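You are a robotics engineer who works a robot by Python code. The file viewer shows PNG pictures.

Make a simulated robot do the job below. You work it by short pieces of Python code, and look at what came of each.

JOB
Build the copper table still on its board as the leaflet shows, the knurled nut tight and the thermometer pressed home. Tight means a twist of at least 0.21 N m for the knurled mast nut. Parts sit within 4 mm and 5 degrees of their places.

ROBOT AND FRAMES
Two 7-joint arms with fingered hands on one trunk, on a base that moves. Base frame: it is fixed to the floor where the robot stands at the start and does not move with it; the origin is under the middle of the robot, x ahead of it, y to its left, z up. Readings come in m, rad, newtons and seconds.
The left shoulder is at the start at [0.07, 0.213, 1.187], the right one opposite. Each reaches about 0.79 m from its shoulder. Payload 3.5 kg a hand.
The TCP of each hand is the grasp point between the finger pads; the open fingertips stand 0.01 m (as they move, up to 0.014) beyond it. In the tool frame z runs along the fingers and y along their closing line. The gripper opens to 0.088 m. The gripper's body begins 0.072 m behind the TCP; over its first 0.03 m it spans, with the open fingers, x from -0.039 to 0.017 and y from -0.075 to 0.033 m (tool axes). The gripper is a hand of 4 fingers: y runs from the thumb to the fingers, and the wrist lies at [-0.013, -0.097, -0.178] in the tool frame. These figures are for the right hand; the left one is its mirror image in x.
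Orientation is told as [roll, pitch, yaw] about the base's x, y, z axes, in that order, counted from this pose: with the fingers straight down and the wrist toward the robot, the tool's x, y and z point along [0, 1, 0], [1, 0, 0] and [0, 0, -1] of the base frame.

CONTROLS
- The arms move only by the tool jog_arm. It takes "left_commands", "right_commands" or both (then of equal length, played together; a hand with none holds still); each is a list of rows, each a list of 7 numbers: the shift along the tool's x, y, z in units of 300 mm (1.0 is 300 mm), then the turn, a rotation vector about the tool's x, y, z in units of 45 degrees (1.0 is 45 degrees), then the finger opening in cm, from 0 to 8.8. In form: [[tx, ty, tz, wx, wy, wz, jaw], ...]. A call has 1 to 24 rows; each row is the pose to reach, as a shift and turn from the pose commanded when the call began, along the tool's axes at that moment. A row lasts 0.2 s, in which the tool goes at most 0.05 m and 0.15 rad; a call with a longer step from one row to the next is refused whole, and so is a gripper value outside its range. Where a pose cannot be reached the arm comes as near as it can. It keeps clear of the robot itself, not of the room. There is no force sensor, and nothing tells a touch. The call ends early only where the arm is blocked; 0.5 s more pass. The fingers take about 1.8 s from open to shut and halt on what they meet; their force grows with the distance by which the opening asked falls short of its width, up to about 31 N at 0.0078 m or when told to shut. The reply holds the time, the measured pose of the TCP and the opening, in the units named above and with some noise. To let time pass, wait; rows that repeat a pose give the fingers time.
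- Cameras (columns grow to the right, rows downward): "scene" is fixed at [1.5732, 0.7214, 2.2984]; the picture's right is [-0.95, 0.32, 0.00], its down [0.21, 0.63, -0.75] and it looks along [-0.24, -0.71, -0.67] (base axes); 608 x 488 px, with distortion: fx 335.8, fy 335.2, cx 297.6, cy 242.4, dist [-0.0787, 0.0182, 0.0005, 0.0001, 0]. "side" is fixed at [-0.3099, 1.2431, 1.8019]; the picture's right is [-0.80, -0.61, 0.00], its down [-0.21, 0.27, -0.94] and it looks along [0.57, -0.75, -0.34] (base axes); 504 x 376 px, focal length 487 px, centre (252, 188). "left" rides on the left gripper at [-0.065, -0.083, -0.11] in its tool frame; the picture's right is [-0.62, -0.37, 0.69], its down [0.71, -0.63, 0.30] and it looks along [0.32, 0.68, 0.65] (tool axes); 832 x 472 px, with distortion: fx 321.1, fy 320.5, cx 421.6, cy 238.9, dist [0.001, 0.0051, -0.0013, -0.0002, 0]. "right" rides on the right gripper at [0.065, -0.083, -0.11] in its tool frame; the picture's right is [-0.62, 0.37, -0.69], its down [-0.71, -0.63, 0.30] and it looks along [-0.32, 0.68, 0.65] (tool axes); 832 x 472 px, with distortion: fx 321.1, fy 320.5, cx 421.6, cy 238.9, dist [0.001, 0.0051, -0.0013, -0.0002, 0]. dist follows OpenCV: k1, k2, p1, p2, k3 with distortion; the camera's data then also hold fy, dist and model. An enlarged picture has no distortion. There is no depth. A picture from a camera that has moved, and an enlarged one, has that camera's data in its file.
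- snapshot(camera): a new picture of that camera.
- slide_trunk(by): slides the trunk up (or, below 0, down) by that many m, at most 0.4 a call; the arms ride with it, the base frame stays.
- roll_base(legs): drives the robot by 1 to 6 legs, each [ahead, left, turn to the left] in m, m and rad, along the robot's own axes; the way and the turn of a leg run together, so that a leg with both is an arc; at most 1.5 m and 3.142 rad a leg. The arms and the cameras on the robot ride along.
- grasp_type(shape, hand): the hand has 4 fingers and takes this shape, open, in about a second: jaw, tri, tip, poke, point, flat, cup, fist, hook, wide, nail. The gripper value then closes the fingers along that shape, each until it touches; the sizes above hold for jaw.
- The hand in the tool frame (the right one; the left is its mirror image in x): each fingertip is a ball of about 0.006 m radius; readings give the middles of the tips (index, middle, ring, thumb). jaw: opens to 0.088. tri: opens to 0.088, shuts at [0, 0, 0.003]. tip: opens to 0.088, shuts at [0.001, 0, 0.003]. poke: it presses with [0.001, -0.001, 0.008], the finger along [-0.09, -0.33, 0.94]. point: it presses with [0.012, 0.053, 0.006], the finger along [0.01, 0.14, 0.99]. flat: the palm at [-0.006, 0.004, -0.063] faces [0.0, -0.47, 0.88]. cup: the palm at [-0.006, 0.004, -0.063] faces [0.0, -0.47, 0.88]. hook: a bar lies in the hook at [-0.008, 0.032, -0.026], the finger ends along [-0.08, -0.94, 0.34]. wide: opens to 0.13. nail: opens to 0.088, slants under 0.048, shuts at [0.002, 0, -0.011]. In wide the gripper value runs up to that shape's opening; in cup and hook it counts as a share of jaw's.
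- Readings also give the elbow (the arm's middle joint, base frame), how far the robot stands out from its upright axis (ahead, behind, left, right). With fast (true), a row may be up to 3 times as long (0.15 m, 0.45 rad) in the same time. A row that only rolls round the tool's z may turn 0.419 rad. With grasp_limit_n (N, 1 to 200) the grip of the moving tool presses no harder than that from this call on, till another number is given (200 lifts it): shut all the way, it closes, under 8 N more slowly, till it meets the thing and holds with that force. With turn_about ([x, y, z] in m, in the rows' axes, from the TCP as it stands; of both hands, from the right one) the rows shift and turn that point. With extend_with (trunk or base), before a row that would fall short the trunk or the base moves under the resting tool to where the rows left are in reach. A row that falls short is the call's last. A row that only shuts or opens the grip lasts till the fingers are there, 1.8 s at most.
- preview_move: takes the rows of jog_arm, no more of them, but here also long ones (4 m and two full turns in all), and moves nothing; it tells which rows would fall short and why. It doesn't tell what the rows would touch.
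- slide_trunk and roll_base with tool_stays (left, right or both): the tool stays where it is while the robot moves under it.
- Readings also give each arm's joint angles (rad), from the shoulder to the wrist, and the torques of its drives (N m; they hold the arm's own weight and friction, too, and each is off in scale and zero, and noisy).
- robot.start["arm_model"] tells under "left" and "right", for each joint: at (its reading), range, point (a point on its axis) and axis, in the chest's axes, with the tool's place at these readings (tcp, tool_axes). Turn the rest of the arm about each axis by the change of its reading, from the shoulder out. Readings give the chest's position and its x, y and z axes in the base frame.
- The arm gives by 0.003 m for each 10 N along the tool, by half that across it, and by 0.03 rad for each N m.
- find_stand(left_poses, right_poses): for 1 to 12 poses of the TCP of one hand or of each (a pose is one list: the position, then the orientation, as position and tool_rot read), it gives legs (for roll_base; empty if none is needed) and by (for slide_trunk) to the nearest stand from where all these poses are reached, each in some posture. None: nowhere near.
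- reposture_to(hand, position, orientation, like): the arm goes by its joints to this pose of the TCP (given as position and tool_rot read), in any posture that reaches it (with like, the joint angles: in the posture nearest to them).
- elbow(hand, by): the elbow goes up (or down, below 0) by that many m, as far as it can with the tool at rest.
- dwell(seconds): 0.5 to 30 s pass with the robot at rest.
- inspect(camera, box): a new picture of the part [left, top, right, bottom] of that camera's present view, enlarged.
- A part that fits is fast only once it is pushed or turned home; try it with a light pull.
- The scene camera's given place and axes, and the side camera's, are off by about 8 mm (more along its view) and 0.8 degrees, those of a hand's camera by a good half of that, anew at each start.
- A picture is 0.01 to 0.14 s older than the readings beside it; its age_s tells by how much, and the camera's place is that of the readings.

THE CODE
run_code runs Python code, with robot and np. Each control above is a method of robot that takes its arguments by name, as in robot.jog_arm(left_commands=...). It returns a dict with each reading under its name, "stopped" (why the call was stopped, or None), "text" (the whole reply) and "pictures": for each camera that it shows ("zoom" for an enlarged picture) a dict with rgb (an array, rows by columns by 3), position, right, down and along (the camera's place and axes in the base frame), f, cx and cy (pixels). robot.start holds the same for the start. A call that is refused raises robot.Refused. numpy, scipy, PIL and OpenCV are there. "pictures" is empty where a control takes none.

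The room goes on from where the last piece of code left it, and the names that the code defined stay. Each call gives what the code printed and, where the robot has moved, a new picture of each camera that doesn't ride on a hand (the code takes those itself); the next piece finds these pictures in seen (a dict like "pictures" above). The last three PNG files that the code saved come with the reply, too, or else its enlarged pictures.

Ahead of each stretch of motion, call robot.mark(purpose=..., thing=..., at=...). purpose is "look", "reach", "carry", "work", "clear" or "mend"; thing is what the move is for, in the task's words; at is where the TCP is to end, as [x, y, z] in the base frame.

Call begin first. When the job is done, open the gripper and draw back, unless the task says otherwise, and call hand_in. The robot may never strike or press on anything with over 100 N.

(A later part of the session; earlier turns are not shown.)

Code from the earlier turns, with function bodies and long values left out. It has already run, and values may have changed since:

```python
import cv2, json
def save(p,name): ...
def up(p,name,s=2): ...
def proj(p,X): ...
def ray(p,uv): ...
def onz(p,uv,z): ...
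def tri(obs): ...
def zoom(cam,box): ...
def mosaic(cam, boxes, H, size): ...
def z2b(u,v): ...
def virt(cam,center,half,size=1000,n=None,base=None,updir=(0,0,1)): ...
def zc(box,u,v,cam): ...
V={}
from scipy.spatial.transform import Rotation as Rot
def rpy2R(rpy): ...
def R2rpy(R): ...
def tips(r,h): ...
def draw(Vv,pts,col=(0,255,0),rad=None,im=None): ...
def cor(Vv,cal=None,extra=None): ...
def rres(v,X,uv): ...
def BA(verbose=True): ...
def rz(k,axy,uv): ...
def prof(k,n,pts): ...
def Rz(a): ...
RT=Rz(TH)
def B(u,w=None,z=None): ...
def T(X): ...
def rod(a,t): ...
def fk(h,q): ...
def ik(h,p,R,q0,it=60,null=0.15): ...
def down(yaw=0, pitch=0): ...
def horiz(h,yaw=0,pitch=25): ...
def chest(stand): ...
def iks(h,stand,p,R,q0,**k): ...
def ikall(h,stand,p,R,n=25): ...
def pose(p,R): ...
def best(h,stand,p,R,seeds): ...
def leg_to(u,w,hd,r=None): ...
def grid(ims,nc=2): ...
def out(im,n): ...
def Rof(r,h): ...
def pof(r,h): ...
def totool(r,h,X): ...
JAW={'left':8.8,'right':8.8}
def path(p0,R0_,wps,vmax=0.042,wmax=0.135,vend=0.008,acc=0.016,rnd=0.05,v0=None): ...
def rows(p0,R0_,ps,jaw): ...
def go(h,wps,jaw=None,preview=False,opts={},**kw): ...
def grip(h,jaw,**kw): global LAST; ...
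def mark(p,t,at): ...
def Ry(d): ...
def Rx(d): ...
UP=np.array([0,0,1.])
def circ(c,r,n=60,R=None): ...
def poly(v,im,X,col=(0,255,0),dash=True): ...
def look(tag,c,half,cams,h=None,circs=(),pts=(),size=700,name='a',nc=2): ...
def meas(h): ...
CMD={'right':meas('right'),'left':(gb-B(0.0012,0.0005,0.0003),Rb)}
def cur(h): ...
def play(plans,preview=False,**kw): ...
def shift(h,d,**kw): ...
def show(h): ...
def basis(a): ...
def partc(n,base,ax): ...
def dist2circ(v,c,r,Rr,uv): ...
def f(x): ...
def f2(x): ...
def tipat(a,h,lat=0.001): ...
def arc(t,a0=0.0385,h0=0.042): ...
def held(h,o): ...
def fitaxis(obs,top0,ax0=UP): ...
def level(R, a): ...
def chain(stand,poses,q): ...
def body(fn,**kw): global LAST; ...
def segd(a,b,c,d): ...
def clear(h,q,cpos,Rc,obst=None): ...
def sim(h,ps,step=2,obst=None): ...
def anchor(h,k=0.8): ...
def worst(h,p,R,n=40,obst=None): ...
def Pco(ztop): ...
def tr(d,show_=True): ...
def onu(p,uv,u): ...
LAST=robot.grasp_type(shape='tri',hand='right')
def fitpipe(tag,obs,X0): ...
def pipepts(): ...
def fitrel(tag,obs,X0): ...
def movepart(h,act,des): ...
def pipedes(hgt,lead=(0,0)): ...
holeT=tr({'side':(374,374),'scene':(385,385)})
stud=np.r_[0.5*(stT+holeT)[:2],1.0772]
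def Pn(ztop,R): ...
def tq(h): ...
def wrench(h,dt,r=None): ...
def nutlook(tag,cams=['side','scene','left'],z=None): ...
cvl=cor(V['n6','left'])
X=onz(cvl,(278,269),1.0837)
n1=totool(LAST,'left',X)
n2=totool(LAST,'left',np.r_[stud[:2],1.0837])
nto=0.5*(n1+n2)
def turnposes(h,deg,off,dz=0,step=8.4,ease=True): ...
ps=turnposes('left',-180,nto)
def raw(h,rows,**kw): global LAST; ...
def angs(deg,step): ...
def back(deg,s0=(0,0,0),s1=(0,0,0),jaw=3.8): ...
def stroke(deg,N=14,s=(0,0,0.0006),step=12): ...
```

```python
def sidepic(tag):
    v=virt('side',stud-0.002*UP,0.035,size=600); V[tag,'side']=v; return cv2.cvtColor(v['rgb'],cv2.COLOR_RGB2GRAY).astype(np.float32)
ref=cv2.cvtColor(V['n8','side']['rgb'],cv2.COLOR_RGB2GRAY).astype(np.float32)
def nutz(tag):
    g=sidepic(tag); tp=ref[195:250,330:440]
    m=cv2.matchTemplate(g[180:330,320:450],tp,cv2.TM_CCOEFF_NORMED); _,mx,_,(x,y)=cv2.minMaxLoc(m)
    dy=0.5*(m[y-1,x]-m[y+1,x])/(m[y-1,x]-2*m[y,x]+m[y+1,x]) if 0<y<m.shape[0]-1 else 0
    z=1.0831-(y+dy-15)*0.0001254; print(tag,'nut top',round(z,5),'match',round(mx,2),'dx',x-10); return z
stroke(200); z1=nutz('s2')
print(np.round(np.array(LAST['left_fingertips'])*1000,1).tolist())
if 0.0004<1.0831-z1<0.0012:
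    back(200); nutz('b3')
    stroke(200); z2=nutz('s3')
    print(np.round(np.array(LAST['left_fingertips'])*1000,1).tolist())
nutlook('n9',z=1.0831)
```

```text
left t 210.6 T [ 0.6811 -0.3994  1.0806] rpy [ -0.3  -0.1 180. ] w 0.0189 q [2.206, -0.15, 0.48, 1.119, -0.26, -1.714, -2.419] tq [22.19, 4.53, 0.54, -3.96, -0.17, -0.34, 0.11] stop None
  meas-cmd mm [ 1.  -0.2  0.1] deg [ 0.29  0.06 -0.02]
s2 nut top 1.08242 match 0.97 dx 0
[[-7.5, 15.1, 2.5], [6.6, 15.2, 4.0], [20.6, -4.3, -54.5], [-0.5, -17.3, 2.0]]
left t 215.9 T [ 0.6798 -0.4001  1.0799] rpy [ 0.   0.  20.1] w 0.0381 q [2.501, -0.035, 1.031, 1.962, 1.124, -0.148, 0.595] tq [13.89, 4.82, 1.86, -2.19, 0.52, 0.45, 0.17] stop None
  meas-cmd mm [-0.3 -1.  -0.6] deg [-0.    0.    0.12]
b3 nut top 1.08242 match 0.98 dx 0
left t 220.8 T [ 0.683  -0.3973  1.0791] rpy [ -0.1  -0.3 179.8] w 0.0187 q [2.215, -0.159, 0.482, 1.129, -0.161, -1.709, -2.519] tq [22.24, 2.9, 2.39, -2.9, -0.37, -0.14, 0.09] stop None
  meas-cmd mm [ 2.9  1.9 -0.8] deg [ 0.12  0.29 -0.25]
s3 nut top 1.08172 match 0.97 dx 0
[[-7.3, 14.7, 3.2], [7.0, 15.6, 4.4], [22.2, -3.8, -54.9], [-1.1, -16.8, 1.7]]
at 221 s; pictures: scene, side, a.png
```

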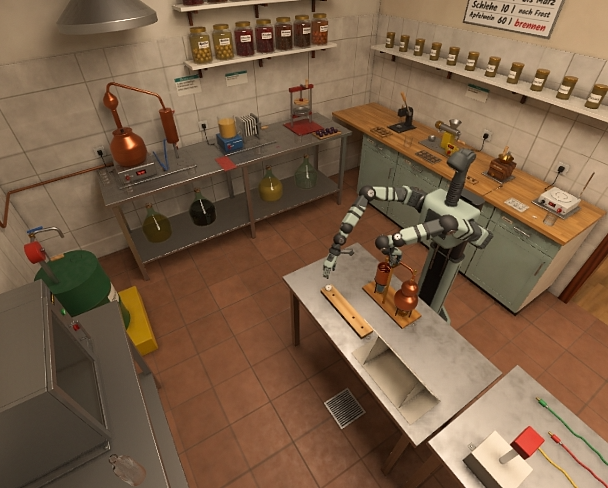

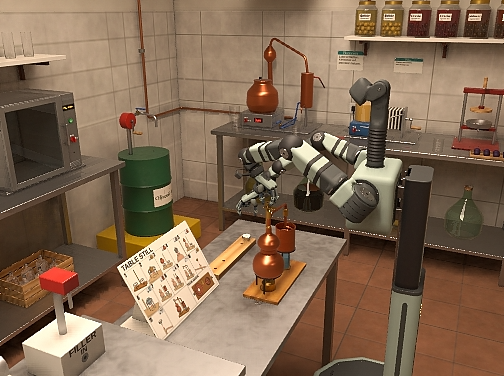

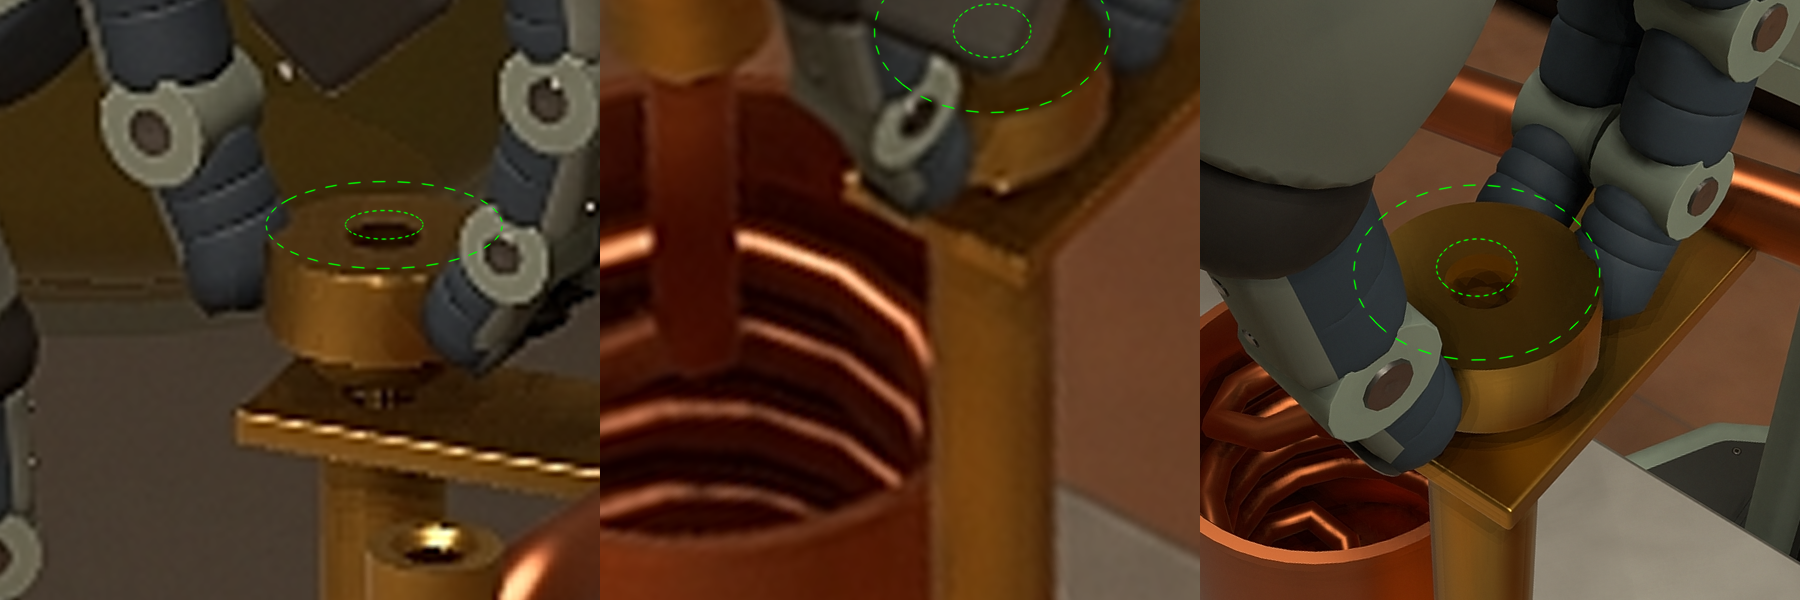

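```python
zs=[z2]
for i in range(3):
    back(200,s1=(-0.0005,-0.0007,0) if i==0 else (0,0,0))
    stroke(200,s=(0,0,0.0007)); zs.append(nutz('s%d'%(4+i)))
    if not 0.00058<zs[-2]-zs[-1]<0.0009: break
print(np.round(np.array(LAST['left_fingertips'])*1000,1).tolist())
nutlook('n10',z=zs[-1])
```

```text
left t 225.5 T [ 0.683  -0.3991  1.0798] rpy [ 0.1  0.1 20.1] w 0.038 q [2.48, -0.021, 1.052, 1.955, 1.154, -0.14, 0.579] tq [13.95, 5.29, 1.7, -2.29, 0.38, 0.5, 0.1] stop None
  meas-cmd mm [ 2.2 -0.4 -0.1] deg [0.01 0.13 0.12]
left t 230.4 T [ 0.6828 -0.3975  1.079 ] rpy [ -0.1  -0.3 180. ] w 0.0198 q [2.21, -0.152, 0.483, 1.122, -0.202, -1.714, -2.477] tq [22.91, 4.58, 1.37, -3.23, -0.21, 0.11, 0.15] stop None
  meas-cmd mm [ 2.1  1.1 -0.2] deg [ 0.06  0.34 -0.02]
s4 nut top 1.08103 match 0.96 dx 0
left t 235.1 T [ 0.6815 -0.3989  1.0791] rpy [ 0.1  0.1 20.1] w 0.0389 q [2.459, -0.014, 1.072, 1.951, 1.183, -0.131, 0.574] tq [15.45, 5.76, 1.52, -1.96, 0.41, 0.48, 0.11] stop None
  meas-cmd mm [ 0.8 -0.2 -0.1] deg [0.01 0.13 0.06]
left t 240.0 T [ 0.6811 -0.3993  1.0774] rpy [  -0.3   -0.2 -179.9] w 0.0192 q [2.211, -0.159, 0.482, 1.126, -0.169, -1.707, -2.506] tq [21.51, 4.79, 1.43, -2.98, -0.07, -0.2, 0.19] stop None
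  meas-cmd mm [ 0.4 -0.6 -1.1] deg [0.29 0.23 0.1 ]
s5 nut top 1.0804 match 0.94 dx 0
left t 244.7 T [ 0.6819 -0.3993  1.0776] rpy [ 0.1  0.2 19.9] w 0.0375 q [2.445, -0.007, 1.084, 1.951, 1.197, -0.12, 0.569] tq [15.71, 5.3, 1.99, -2.2, 0.42, 0.49, 0.05] stop None
  meas-cmd mm [ 1.2 -0.6 -0.9] deg [-0.    0.18 -0.06]
left t 249.9 T [ 0.6824 -0.397   1.0772] rpy [ -0.5  -0.1 179.8] w 0.0173 q [2.217, -0.162, 0.476, 1.131, -0.161, -1.703, -2.519] tq [21.62, 2.79, 1.74, -3.56, -0.48, 0.09, -0.03] stop None
  meas-cmd mm [ 1.7  1.6 -0.6] deg [ 0.46  0.06 -0.25]
s6 nut top 1.07975 match 0.87 dx 0
[[-8.0, 13.8, 4.0], [7.5, 15.1, 2.8], [21.3, -3.9, -55.2], [0.5, -17.2, 3.0]]
at 250 s; pictures: scene, side, a.png
```

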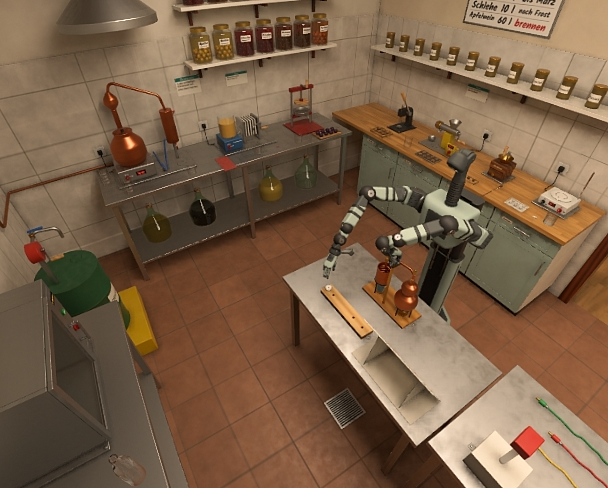

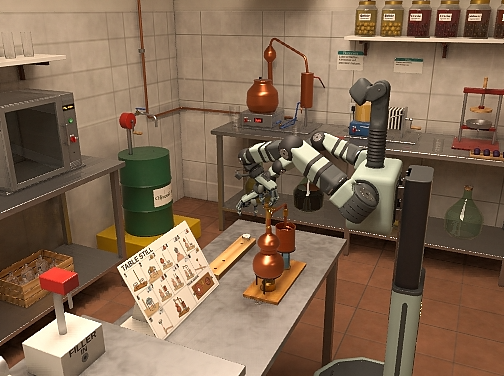

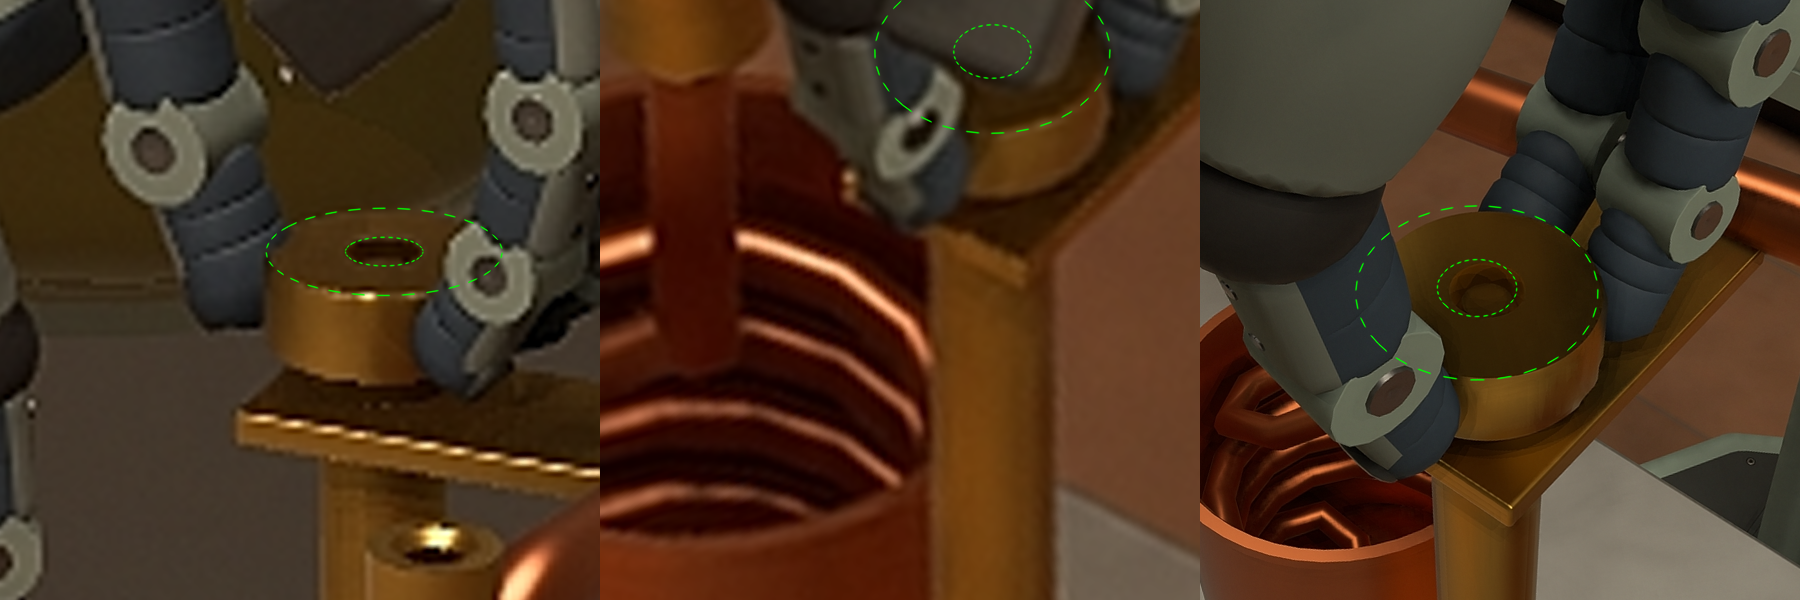

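```python
r=robot.snapshot(camera='left'); print(r.keys()); print(r['text'][:1500])
```

```text
dict_keys(['stopped', 'text', 'taken', 'pictures'])
taken
at 250 s; pictures: none, as the robot has not moved
```

```python
back(200)
stroke(200,s=(0,0,0.0004)); zs.append(nutz('s7'))
if zs[-2]-zs[-1]>0.00055:
    back(200)
look('n11',holeT+0.008*UP,0.022,['side','scene','left'],circs=[(np.r_[stud[:2],1.0625],0.0084)],size=600,nc=3)
```

```text
left t 254.6 T [ 0.6827 -0.4001  1.0775] rpy [-0.1  0.  19.9] w 0.0378 q [2.428, 0.002, 1.101, 1.95, 1.222, -0.105, 0.567] tq [14.33, 4.35, 2.08, -2.18, 0.47, 0.44, 0.07] stop None
  meas-cmd mm [ 1.9 -1.4 -0.3] deg [-0.05 -0.02 -0.06]
left t 259.6 T [ 0.6825 -0.3998  1.0771] rpy [  0.1   0.  179.9] w 0.0203 q [2.218, -0.157, 0.483, 1.134, -0.155, -1.7, -2.524] tq [22.44, 3.96, 1.45, -3.01, -0.26, -0.12, 0.07] stop None
  meas-cmd mm [ 1.8 -1.1 -0.3] deg [-0.06  0.   -0.13]
s7 nut top 1.07917 match 0.78 dx 0
left t 264.3 T [ 0.6825 -0.3994  1.0771] rpy [ 0.5 -0.1 20.2] w 0.0374 q [2.431, -0.01, 1.093, 1.946, 1.218, -0.112, 0.571] tq [15.53, 5.12, 1.94, -2.52, 0.48, 0.36, 0.05] stop None
  meas-cmd mm [ 1.8 -0.7 -0.3] deg [0.45 0.1  0.17]
at 264 s; pictures: scene, side, a.png
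```

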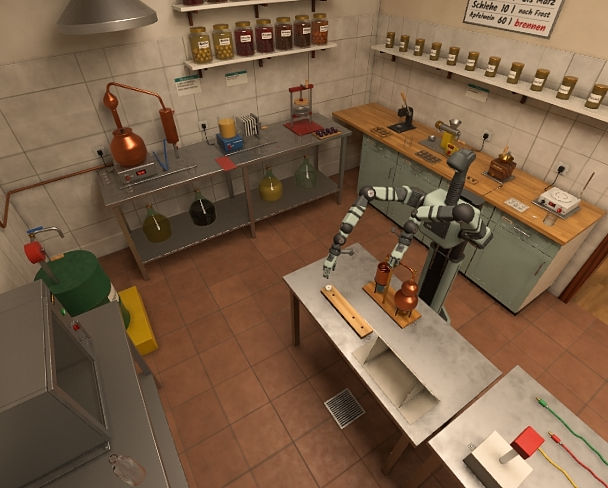

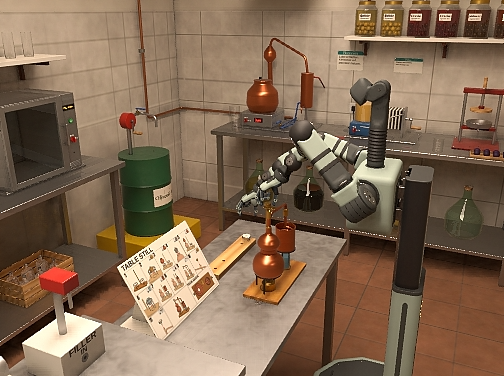

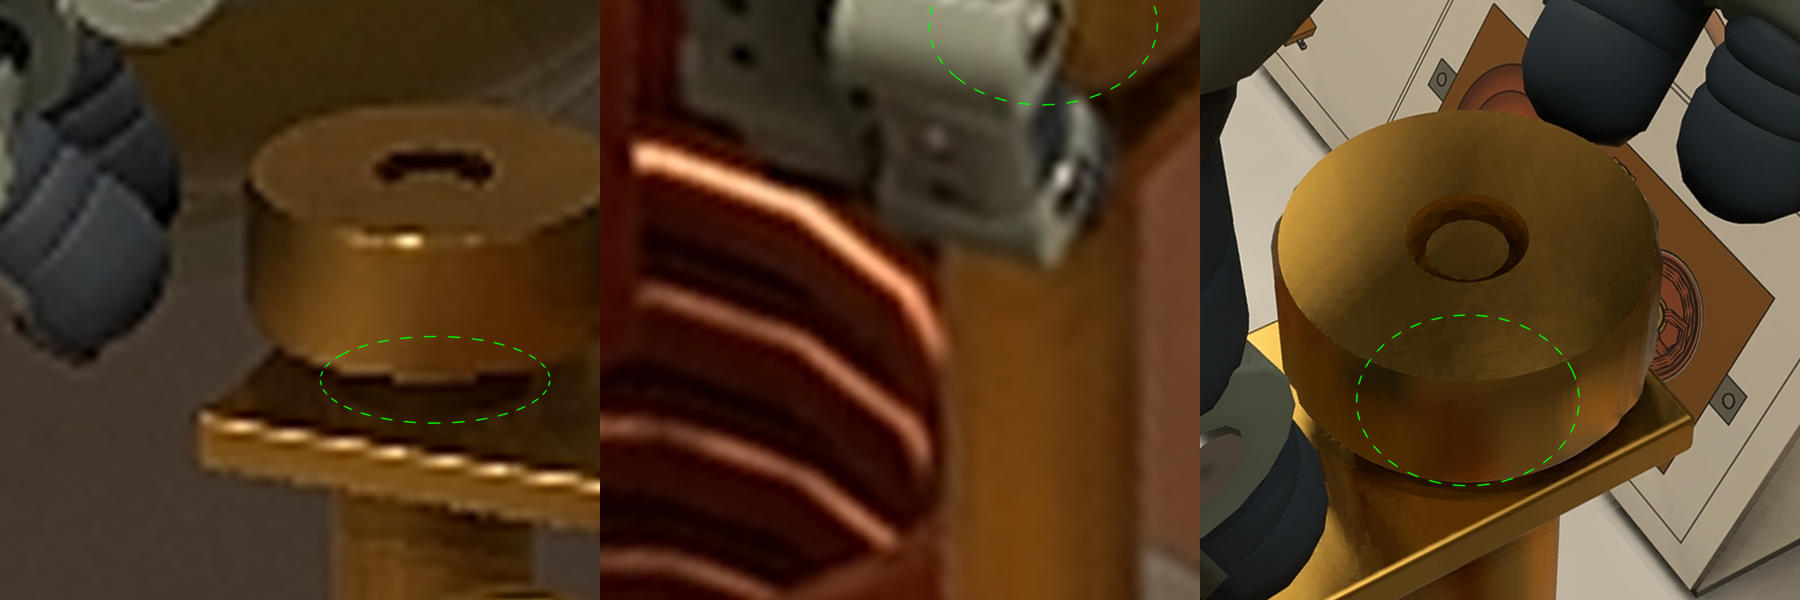

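```python
def twist(deg,s=(0,0,0),step=12):
    raw('left',[(np.array(s,float),a,0.0) for a in angs(deg,step)])
def rimz(tag):
    g=sidepic(tag); tp=ref[250:290,335:400]
    m=cv2.matchTemplate(g[235:380,335:400],tp,cv2.TM_CCOEFF_NORMED)[:,0]; y=int(m.argmax())
    dy=0.5*(m[y-1]-m[y+1])/(m[y-1]-2*m[y]+m[y+1])
    z=1.0831-(y+dy-15)*0.0001254; print(tag,'rim z',round(z,5),'match',round(float(m.max()),2)); return z
rimz('b8')
stroke(100,N=18,s=(0,0,0.0003)); print(np.round(np.array(LAST['left_fingertips'])*1000,1).tolist())
if abs(tq('left')[6]-0.09)<0.17:
    twist(100); print(np.round(np.array(LAST['left_fingertips'])*1000,1).tolist())
rimz('s8')
nutlook('n12',z=1.0783)
```

```text
b8 rim z 1.0791 match 0.53
left t 267.6 T [ 0.6821 -0.3985  1.0764] rpy [  0.   0. -80.] w 0.0196 q [2.267, 0.49, 0.956, 1.838, 0.428, -0.51, -1.375] tq [18.5, 0.03, 3.78, -1.13, -0.75, -0.16, 0.2] stop None
  meas-cmd mm [ 1.3  0.2 -0.7] deg [-0.    0.   -0.04]
[[-6.6, 16.0, 3.1], [7.7, 13.8, 3.3], [21.0, -2.9, -55.2], [-0.4, -17.1, 2.3]]
left t 270.1 T [ 0.6831 -0.4021  1.076 ] rpy [ -0.2  -0.3 180. ] w 0.0188 q [2.211, -0.161, 0.482, 1.131, -0.162, -1.7, -2.515] tq [22.41, 5.62, -0.3, -2.57, -0.08, -1.2, 0.1] stop None
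  meas-cmd mm [ 2.4 -3.4 -1.1] deg [ 0.23  0.29 -0.02]
[[-5.7, 16.5, 3.0], [9.2, 12.7, 2.9], [20.8, -2.7, -55.4], [-3.9, -15.9, 2.4]]
s8 rim z 1.07854 match 0.77
at 270 s; pictures: scene, side, a.png
```

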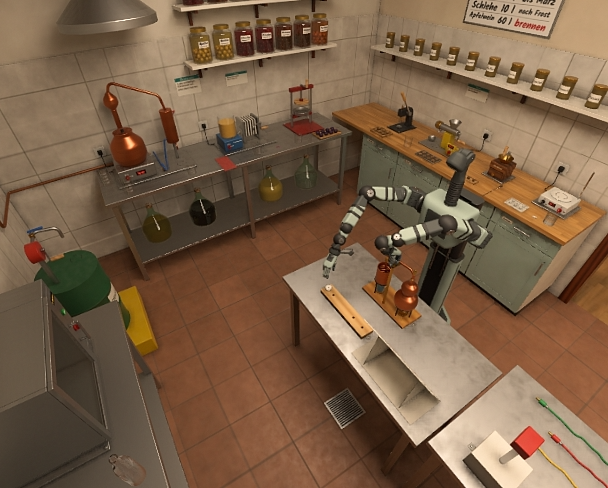

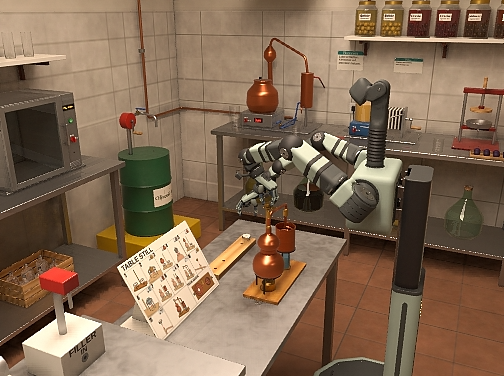

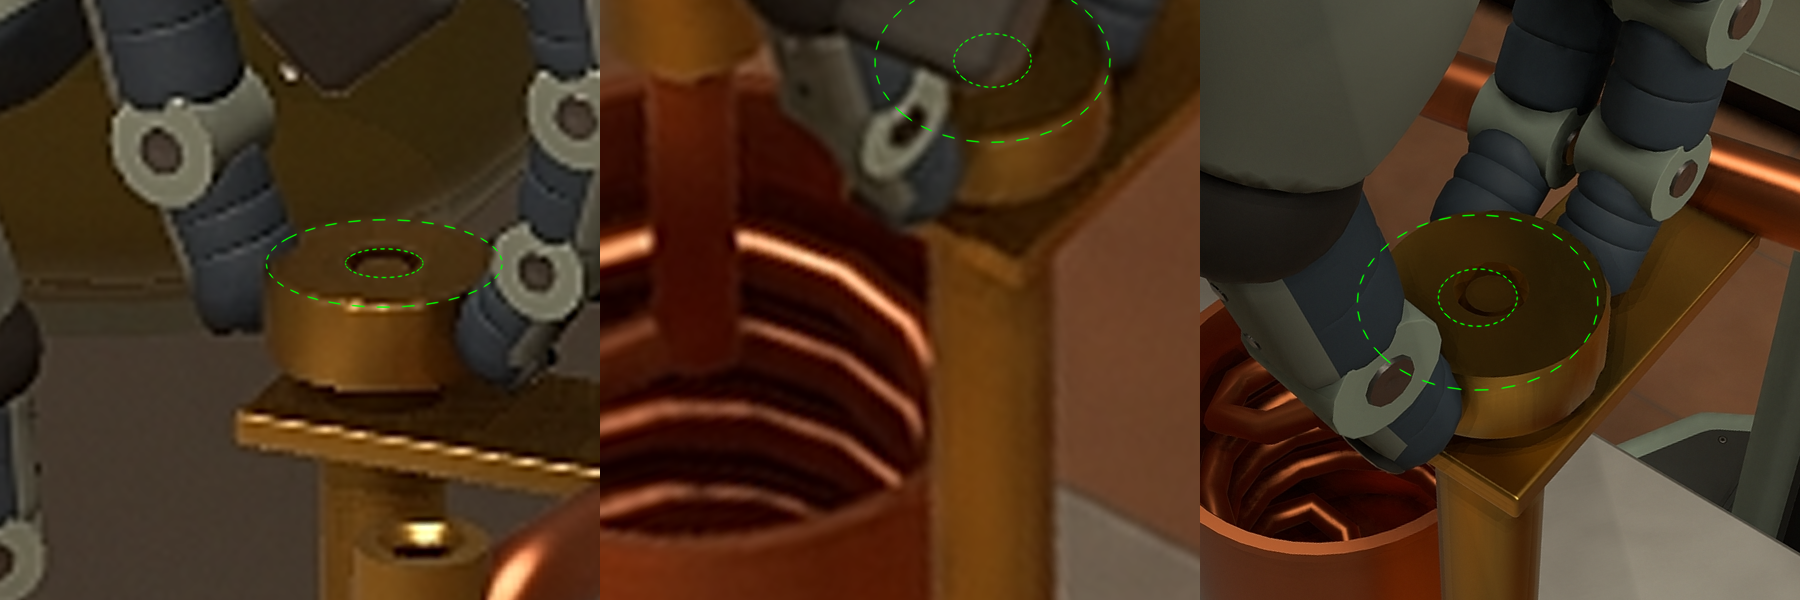

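```python
base180=np.array([[22.19,4.53,0.54,-3.96,-0.17,-0.34,0.11],[22.24,2.9,2.39,-2.9,-0.37,-0.14,0.09],[22.91,4.58,1.37,-3.23,-0.21,0.11,0.15],[21.51,4.79,1.43,-2.98,-0.07,-0.2,0.19],[21.62,2.79,1.74,-3.56,-0.48,0.09,-0.03],[22.44,3.96,1.45,-3.01,-0.26,-0.12,0.07]])
SIG=np.array([0.6,0.5,0.25,0.25,0.06,0.06,0.04])
def solvew(dt,prior=(30,30,30,0.15,0.15,3)):
    Jb=wrench('left',0); Jt=np.vstack([RT.T@Jb[:3],RT.T@Jb[3:]])
    # wrench taken about the stud's axis
    r=T(meas('left')[0]-np.r_[stud[:2],1.0735]); r[:2]=r[:2]
    Jt[:3]=Jt[:3]+np.cross(Jt[3:].T,-r).T
    A=np.vstack([Jt.T/SIG[:,None],np.diag(1/np.array(prior))]); b=np.r_[dt/SIG,np.zeros(6)]
    w=np.linalg.lstsq(A,b,rcond=None)[0]; sd=np.sqrt(np.diag(np.linalg.inv(A.T@A)))
    print('F,M',w.round(2),'sd',sd.round(2)); return w
for b_ in base180: solvew(b_-base180.mean(0))
print('now'); solvew(tq('left')-base180.mean(0))
Jb=wrench('left',0); print((RT.T@Jb[:3]).round(3)); print((RT.T@Jb[3:]).round(2))
look('n13',B(0.645,-0.39,1.05),0.125,['side','scene'],size=900)
```

```text
F,M [ 1.85  2.5   1.17  0.05  0.03 -0.11] sd [0.84 0.63 0.72 0.14 0.14 0.09]
F,M [-1.92 -2.12  0.3   0.02 -0.01  0.03] sd [0.84 0.63 0.72 0.14 0.14 0.09]
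F,M [ 0.46  0.   -0.2  -0.06 -0.06  0.11] sd [0.84 0.63 0.72 0.14 0.14 0.09]
F,M [-0.76  0.83 -0.39 -0.11  0.05  0.18] sd [0.84 0.63 0.72 0.14 0.14 0.09]
F,M [ 0.72 -1.46 -0.52  0.11  0.   -0.19] sd [0.84 0.63 0.72 0.14 0.14 0.09]
F,M [-0.35  0.25 -0.36 -0.02 -0.02 -0.02] sd [0.84 0.63 0.72 0.14 0.14 0.09]
now
F,M [-1.26  6.62  0.87 -0.04 -0.01 -0.25] sd [0.84 0.63 0.72 0.14 0.14 0.09]
[[ 0.125  0.144 -0.118 -0.283  0.01   0.139 -0.01 ]
 [ 0.005  0.241 -0.332  0.055  0.067 -0.117  0.03 ]
 [ 0.385  0.116  0.091 -0.172 -0.012 -0.085  0.008]]
[[ 0.05 -0.6  -0.8   0.35  0.51 -0.47  0.6 ]
 [-1.   -0.03  0.12  0.89  0.07 -0.81 -0.  ]
 [-0.    0.8  -0.59 -0.28  0.85  0.35  0.8 ]]
at 270 s; pictures: a.png
```

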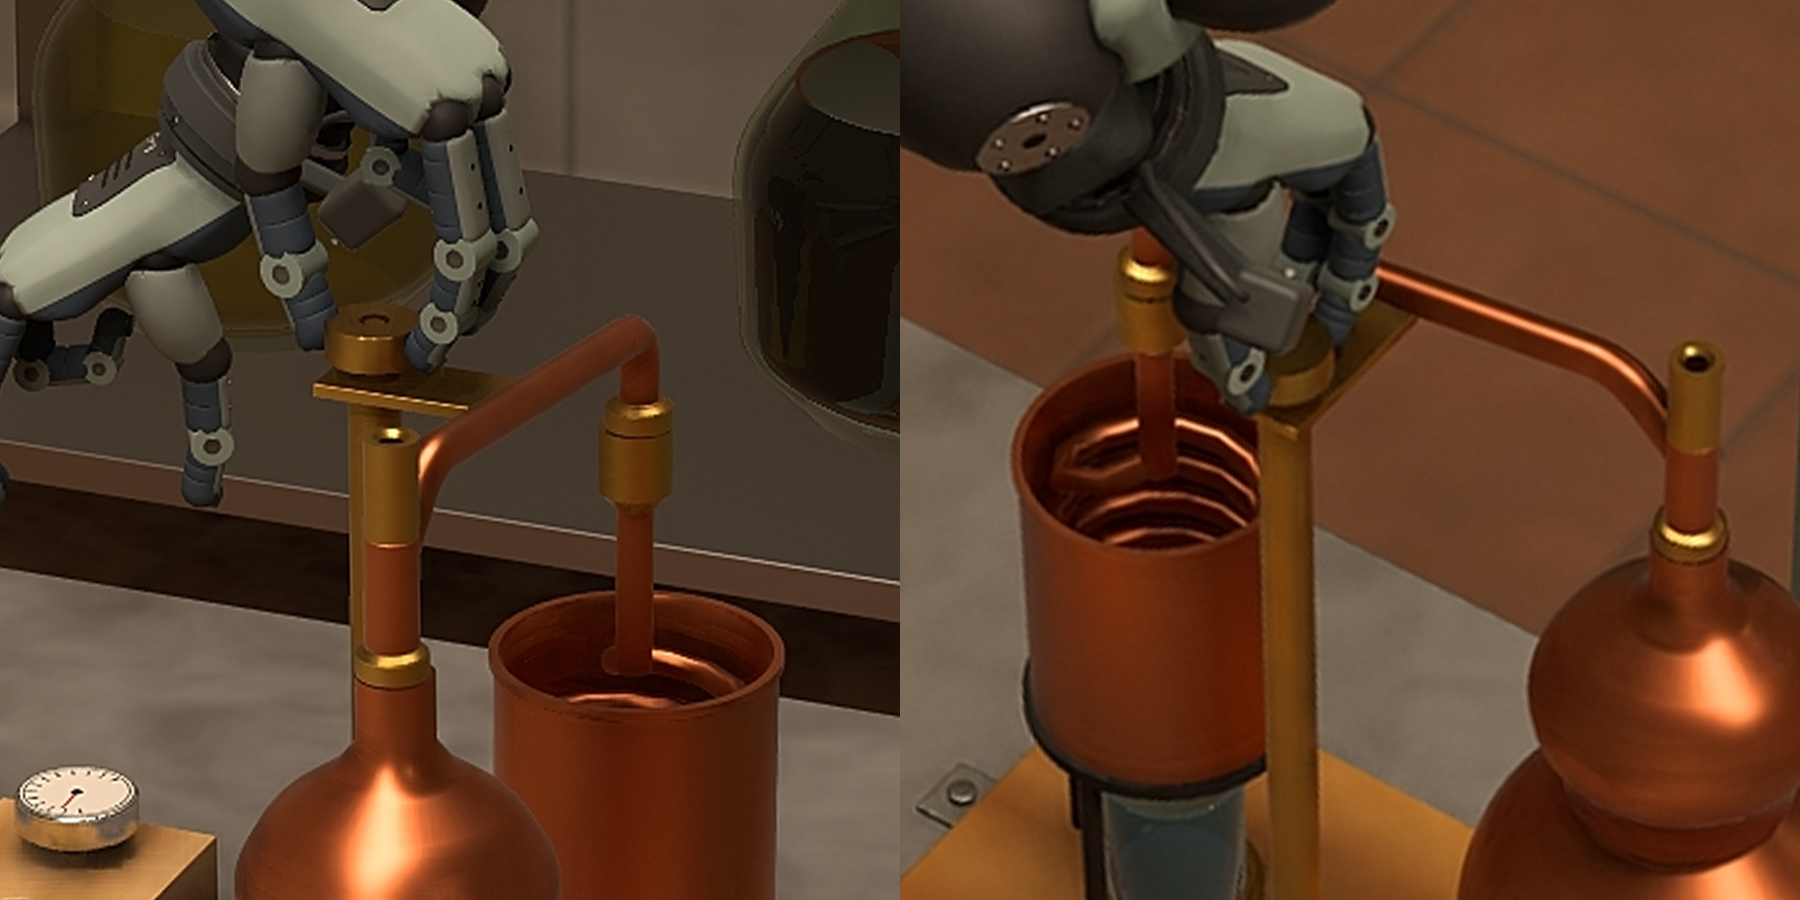

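```python
Rc=np.array(LAST['chest axes']).T; cp=np.array(LAST['chest position'])
def Jat(q):
    p,R,J,_=fk('left',np.array(q)); return np.vstack([RT.T@Rc@J[:3],RT.T@Rc@J[3:]])
qq=np.array(LAST['left_joint angles'])
for y in range(-180,21,20):
    qq,e,m=ik('left',Rc.T@(meas('left')[0]-cp),Rc.T@down(y),qq,it=60,null=0.0)
    Jt=Jat(qq); o=[]
    for pr in (0.05,0.15,1):
        A=np.vstack([Jt.T/SIG[:,None],np.diag(1/np.array([30,30,30,pr,pr,3]))]); o.append(np.sqrt(np.diag(np.linalg.inv(A.T@A)))[5].round(3))
    print(y,qq.round(2),o)
print(LAST['text'][-1500:])
```

```text
-180 [ 2.2  -0.16  0.48  1.1  -0.16 -1.71 -2.52] [np.float64(0.057), np.float64(0.094), np.float64(0.183)]
-160 [ 2.2  -0.03  0.59  1.2   0.01 -1.56 -2.34] [np.float64(0.056), np.float64(0.096), np.float64(0.223)]
-140 [ 2.21  0.12  0.71  1.33  0.16 -1.35 -2.15] [np.float64(0.054), np.float64(0.093), np.float64(0.229)]
-120 [ 2.22  0.27  0.82  1.49  0.27 -1.09 -1.93] [np.float64(0.053), np.float64(0.09), np.float64(0.219)]
-100 [ 2.23  0.4   0.91  1.66  0.36 -0.81 -1.67] [np.float64(0.052), np.float64(0.087), np.float64(0.193)]
-80 [ 2.25  0.49  0.97  1.82  0.43 -0.51 -1.39] [np.float64(0.052), np.float64(0.084), np.float64(0.152)]
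-60 [ 2.29  0.51  1.    1.95  0.53 -0.24 -1.06] [np.float64(0.053), np.float64(0.082), np.float64(0.117)]
-40 [ 2.33  0.46  1.03  2.05  0.67 -0.03 -0.67] [np.float64(0.055), np.float64(0.086), np.float64(0.139)]
-20 [ 2.38  0.33  1.06  2.08  0.85  0.07 -0.22] [np.float64(0.056), np.float64(0.094), np.float64(0.194)]
0 [2.41 0.16 1.08 2.04 1.04 0.04 0.22] [np.float64(0.056), np.float64(0.096), np.float64(0.22)]
20 [ 2.42 -0.    1.09  1.93  1.22 -0.1   0.55] [np.float64(0.054), np.float64(0.093), np.float64(0.224)]
t: 270.1
left_position: [0.7544, -0.2434, 1.076]
left_tool_rot: [-0.004, -0.005, -2.922]
left_gripper_width: 0.0188
left_shape: tri
left_fingertips: [[-0.0057, 0.0165, 0.003], [0.0092, 0.0127, 0.0029], [0.0208, -0.0027, -0.0554], [-0.0039, -0.0159, 0.0024]]
left_joint angles: [2.211, -0.161, 0.482, 1.131, -0.162, -1.7, -2.515]
left_joint torques: [22.41, 5.62, -0.3, -2.57, -0.08, -1.2, 0.1]
left_elbow: [0.5779, -0.1502, 1.3541]
right_position: [1.0083, -0.4385, 0.9]
right_tool_rot: [0.002, -0.001, 0.571]
right_gripper_width: 0.0564
right_shape: tri
right_fingertips: [[0.0079, 0.0331, 0.0025], [-0.0062, 0.0337, 0.0042], [-0.0209, -0.0064, -0.0473], [-0.0005, -0.0351, 0.0038]]
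right_joint angles: [1.888, 0.459, 0.503, 1.264, 0.197, -0.11, -0.82]
right_joint torques: [16.76, -3.1, 3.88, -3.2, -0.67, 0.31, -0.07]
right_elbow: [0.7248, -0.6124, 1.2629]
left joints allow a turn about the tool's z of: [0.349, -4.014]
trunk travel left (down, up): [-0.764, 0.076]
robot x, y, heading: [0.3134, -0.3809, 0.273]
stands out: [0.714, 0.265, 0.27, 0.407]
chest position: [0.3199, -0.3845, 1.2012]
chest axes: [[0.9642, 0.2652, -0.0046], [-0.2652, 0.9642, 0.003], [0.0052, -0.0016, 1.0]]
at 270 s; pictures: none, as the robot has not moved
```

```python
tA=tq('left').copy()
grip('left',3.8); tB=tq('left').copy(); solvew(tA-tB)
raw('left',[(np.array([0,0,-0.0003]),-a,3.8) for a in angs(140,15)])
tC=tq('left').copy()
look('n14',holeT+0.012*UP,0.03,['left'],size=700,name='b')
stroke(28,N=200,s=(0,0,0),step=6)
tD=tq('left').copy(); print(np.round(np.array(LAST['left_fingertips'])*1000,1).tolist())
look('n15',holeT+0.012*UP,0.03,['left','side'],size=700)
```

```text
left t 271.6 T [ 0.6811 -0.3993  1.0753] rpy [ -0.2  -0.3 180. ] w 0.0393 q [2.211, -0.161, 0.48, 1.129, -0.162, -1.703, -2.513] tq [21.2, 4.15, 1.24, -2.87, -0.21, -0.07, 0.15] stop None
[[-6.4, 25.3, 3.2], [6.9, 26.2, 2.6], [21.4, -6.1, -47.3], [-0.1, -25.7, 2.3]]
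F,M [-0.77  6.22  2.39 -0.03 -0.01 -0.31] sd [0.84 0.64 0.72 0.14 0.14 0.09]
left t 274.2 T [ 0.6821 -0.3994  1.0765] rpy [  0.    0.2 -40.2] w 0.0393 q [2.354, 0.45, 1.021, 2.059, 0.66, -0.037, -0.649] tq [16.86, -0.21, 3.3, -1.85, -0.48, 0.35, 0.08] stop None
  meas-cmd mm [ 1.3 -0.7 -0.9] deg [ 0.11  0.13 -0.16]
left t 276.9 T [ 0.6821 -0.3982  1.076 ] rpy [  0.    0.2 -67.7] w 0.0183 q [2.279, 0.515, 0.991, 1.925, 0.492, -0.333, -1.185] tq [18.56, 0.21, 4.12, -1.6, -0.94, 0.24, 0.11] stop None
  meas-cmd mm [ 1.3  0.5 -1.4] deg [0.16 0.06 0.34]
[[-5.9, 14.9, 2.8], [9.7, 13.0, 2.2], [20.9, -3.9, -56.1], [-6.9, -14.5, 2.0]]
at 277 s; pictures: scene, side, b.png, a.png
```

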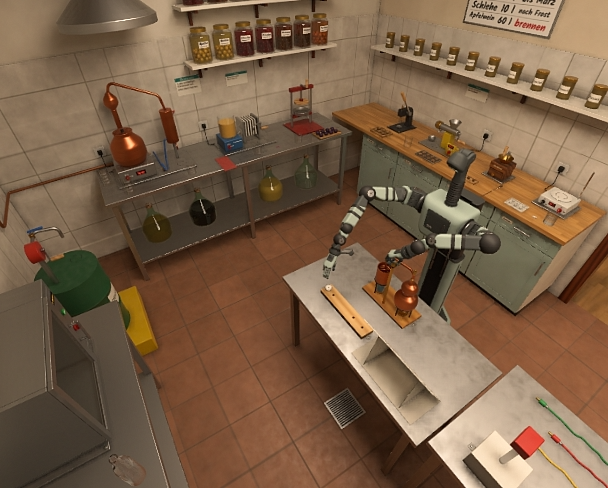

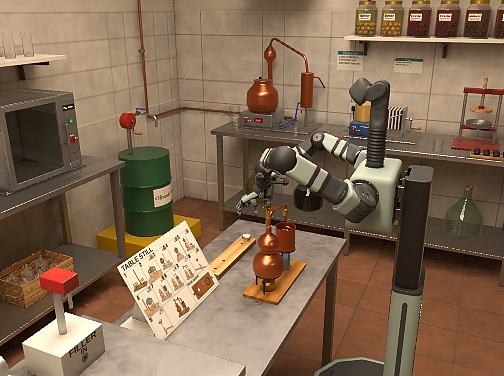

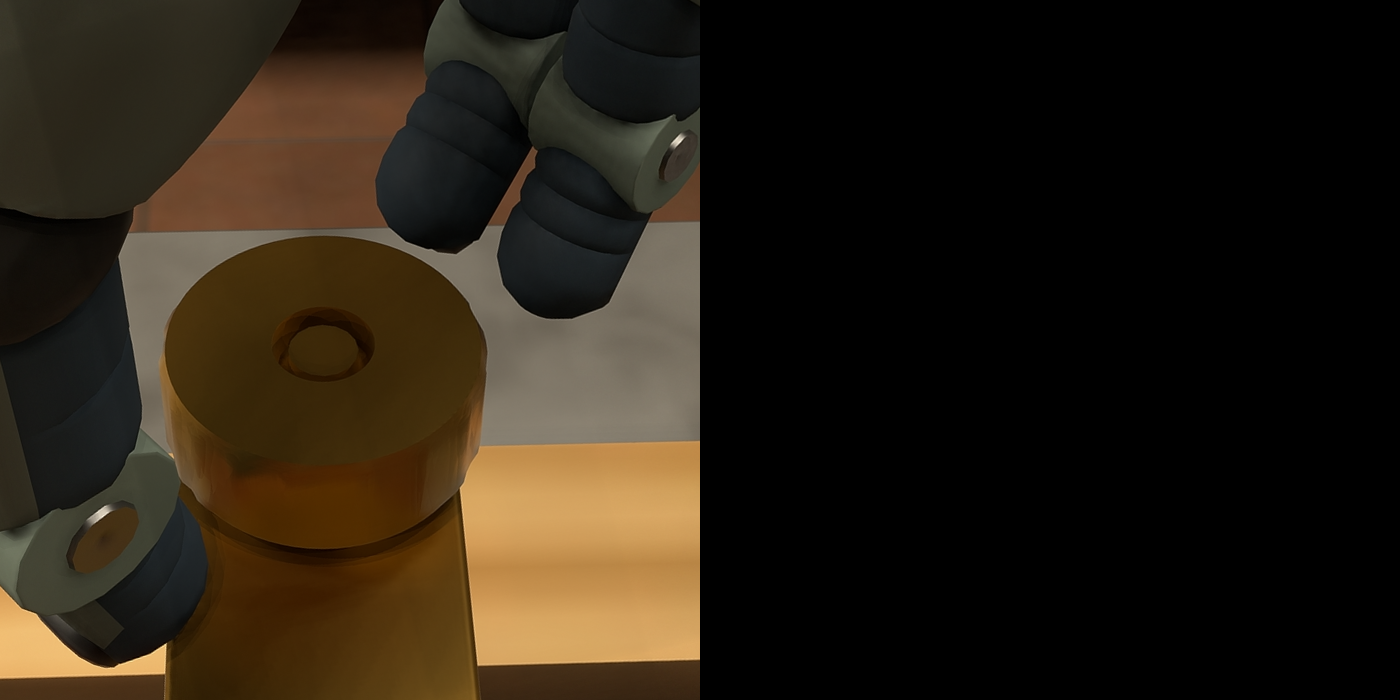

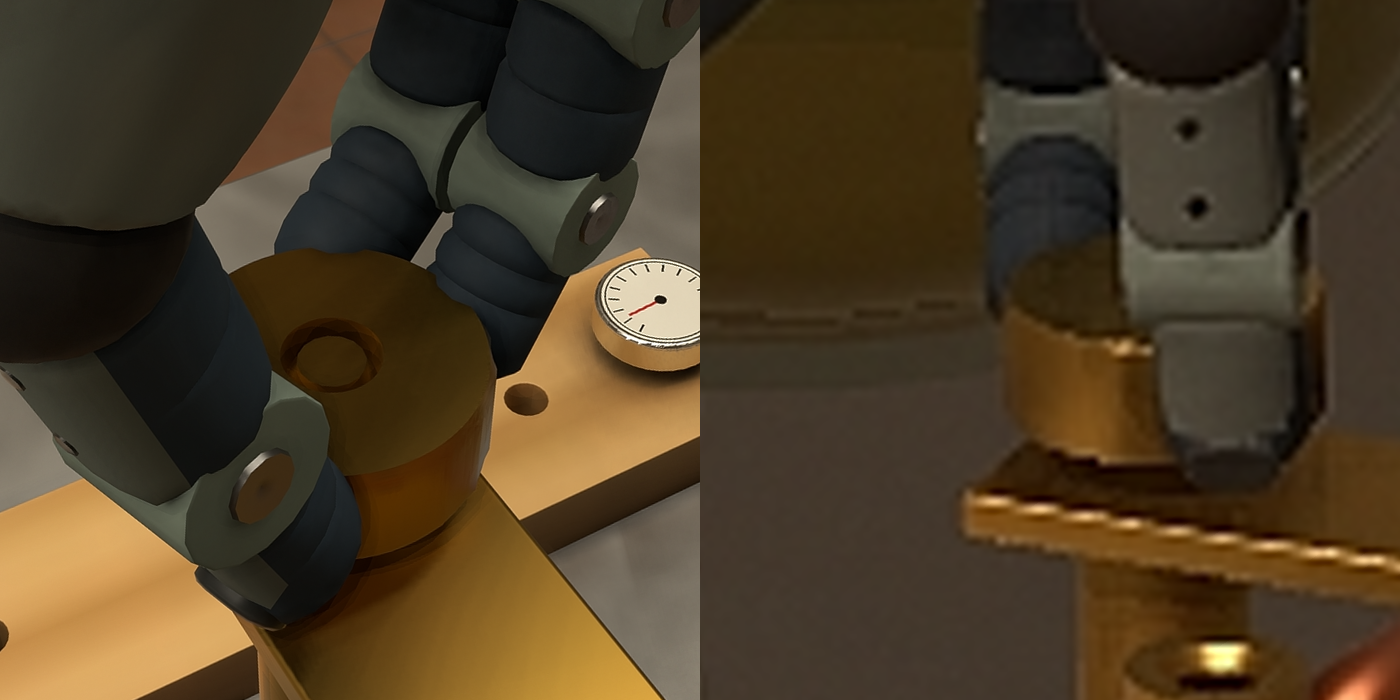

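```python
def sample(n):
    global LAST
    o=[LAST]
    for i in range(n):
        LAST=robot.dwell(seconds=0.5); o.append(LAST)
    t=np.array([r['left_joint torques'] for r in o]); q=np.array([r['left_joint angles'] for r in o])
    pos=np.array([T(pof(r,'left')-CMD['left'][0]) for r in o])*1000
    rot=np.array([np.degrees(T(Rot.from_matrix(Rof(r,'left')@CMD['left'][1].T).as_rotvec())) for r in o])
    print(t,q,pos.round(1),rot.round(2),sep='\n'); print(np.round(np.array(LAST['left_fingertips'])*1000,1).tolist())
    return t.mean(0),q.mean(0),pos.mean(0),rot.mean(0)
S1=sample(2)
solvew(S1[0]-np.array([18.0,-0.05,3.65,-1.35,-0.67,0.0,0.16]))
Jb=wrench('left',0); Rt=meas('left')[1]; print((Rt.T@Jb[:3]).round(3)); print((Rt.T@Jb[3:]).round(2))
```

```text
[[18.56  0.21  4.12 -1.6  -0.94  0.24  0.11]
 [17.82 -0.54  3.78 -2.46 -0.81  0.47  0.  ]
 [18.64  0.31  4.05 -2.21 -0.79  0.44 -0.03]]
[[ 2.279  0.515  0.991  1.925  0.492 -0.333 -1.185]
 [ 2.279  0.515  0.991  1.925  0.492 -0.333 -1.185]
 [ 2.279  0.515  0.991  1.927  0.494 -0.33  -1.182]]
[[ 1.3  0.5 -1.4]
 [ 1.1  0.3 -2.1]
 [ 1.5  0.5 -2. ]]
[[ 0.16  0.06  0.34]
 [-0.01 -0.13  0.28]
 [ 0.1  -0.08  0.63]]
[[-5.9, 14.9, 2.8], [8.0, 15.0, 1.5], [20.9, -3.9, -56.1], [-4.4, -14.8, 1.9]]
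F,M [ 2.05 -0.54  0.34  0.03 -0.02 -0.1 ] sd [0.76 0.77 0.91 0.13 0.13 0.08]
[[ 0.119  0.209 -0.146 -0.385  0.09   0.185 -0.03 ]
 [ 0.042 -0.149  0.267 -0.095 -0.203  0.075  0.01 ]
 [-0.385 -0.124 -0.317  0.188  0.126 -0.028 -0.007]]
[[-0.34 -0.61 -0.79  0.48  0.87 -0.38 -0.  ]
 [ 0.94 -0.22  0.24 -0.33  0.09  0.74 -0.6 ]
 [-0.   -0.76  0.56  0.81 -0.48 -0.56 -0.8 ]]
at 278 s; pictures: scene, side
```

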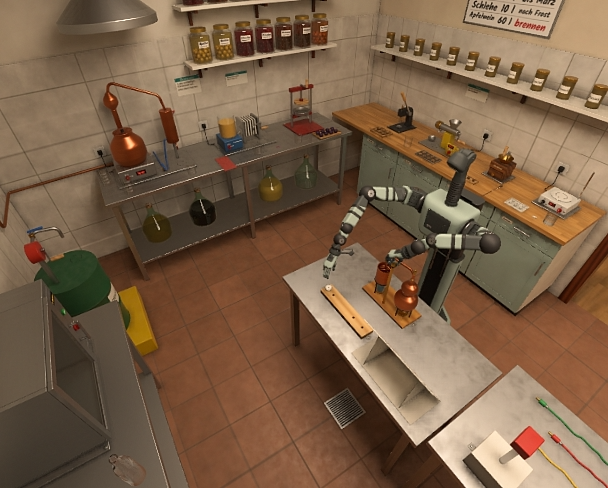

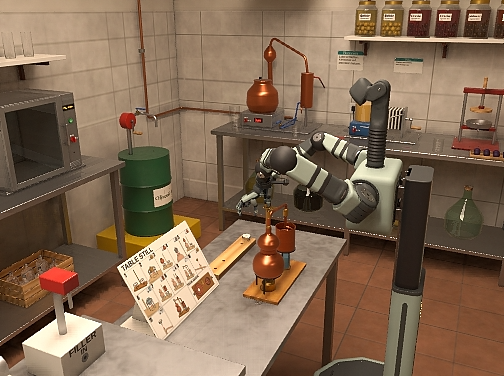

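```python
def lean(deg,dx,n=4):
    p,R=cur('left')
    ps=[(p+R@np.array([dx*t,0,0]),R@Rz(np.radians(deg*t))) for t in np.linspace(0,1,n+1)[1:]]
    play({'left':(ps,0.0)})
lean(16,-0.003)
S2=sample(1)
look('n16',holeT+0.012*UP,0.03,['left','side'],size=700)
```

```text
["left joints allow a turn about the tool's z of: [1.92, -2.443]"]
left t 279.2 T [ 0.6778 -0.3988  1.0766] rpy [  0.1  -0.3 -83.5] w 0.0179 q [2.255, 0.489, 0.96, 1.827, 0.419, -0.543, -1.429] tq [18.49, -1.35, 4.02, -2.54, -1.39, 0.43, -0.22] stop None
  meas-cmd mm [-0.1  1.  -0.8] deg [-0.27 -0.15  0.47]
[[18.49 -1.35  4.02 -2.54 -1.39  0.43 -0.22]
 [19.25 -0.62  4.25 -2.14 -1.35  0.45 -0.17]]
[[ 2.255  0.489  0.96   1.827  0.419 -0.543 -1.429]
 [ 2.255  0.489  0.96   1.827  0.419 -0.543 -1.429]]
[[-0.1  1.  -0.8]
 [ 0.3  0.9 -0.7]]
[[-0.27 -0.15  0.47]
 [-0.33 -0.15  0.64]]
[[-6.8, 14.4, 2.8], [9.4, 14.3, 1.4], [20.9, -3.9, -56.1], [-0.3, -14.3, 1.9]]
at 280 s; pictures: scene, side, a.png
```

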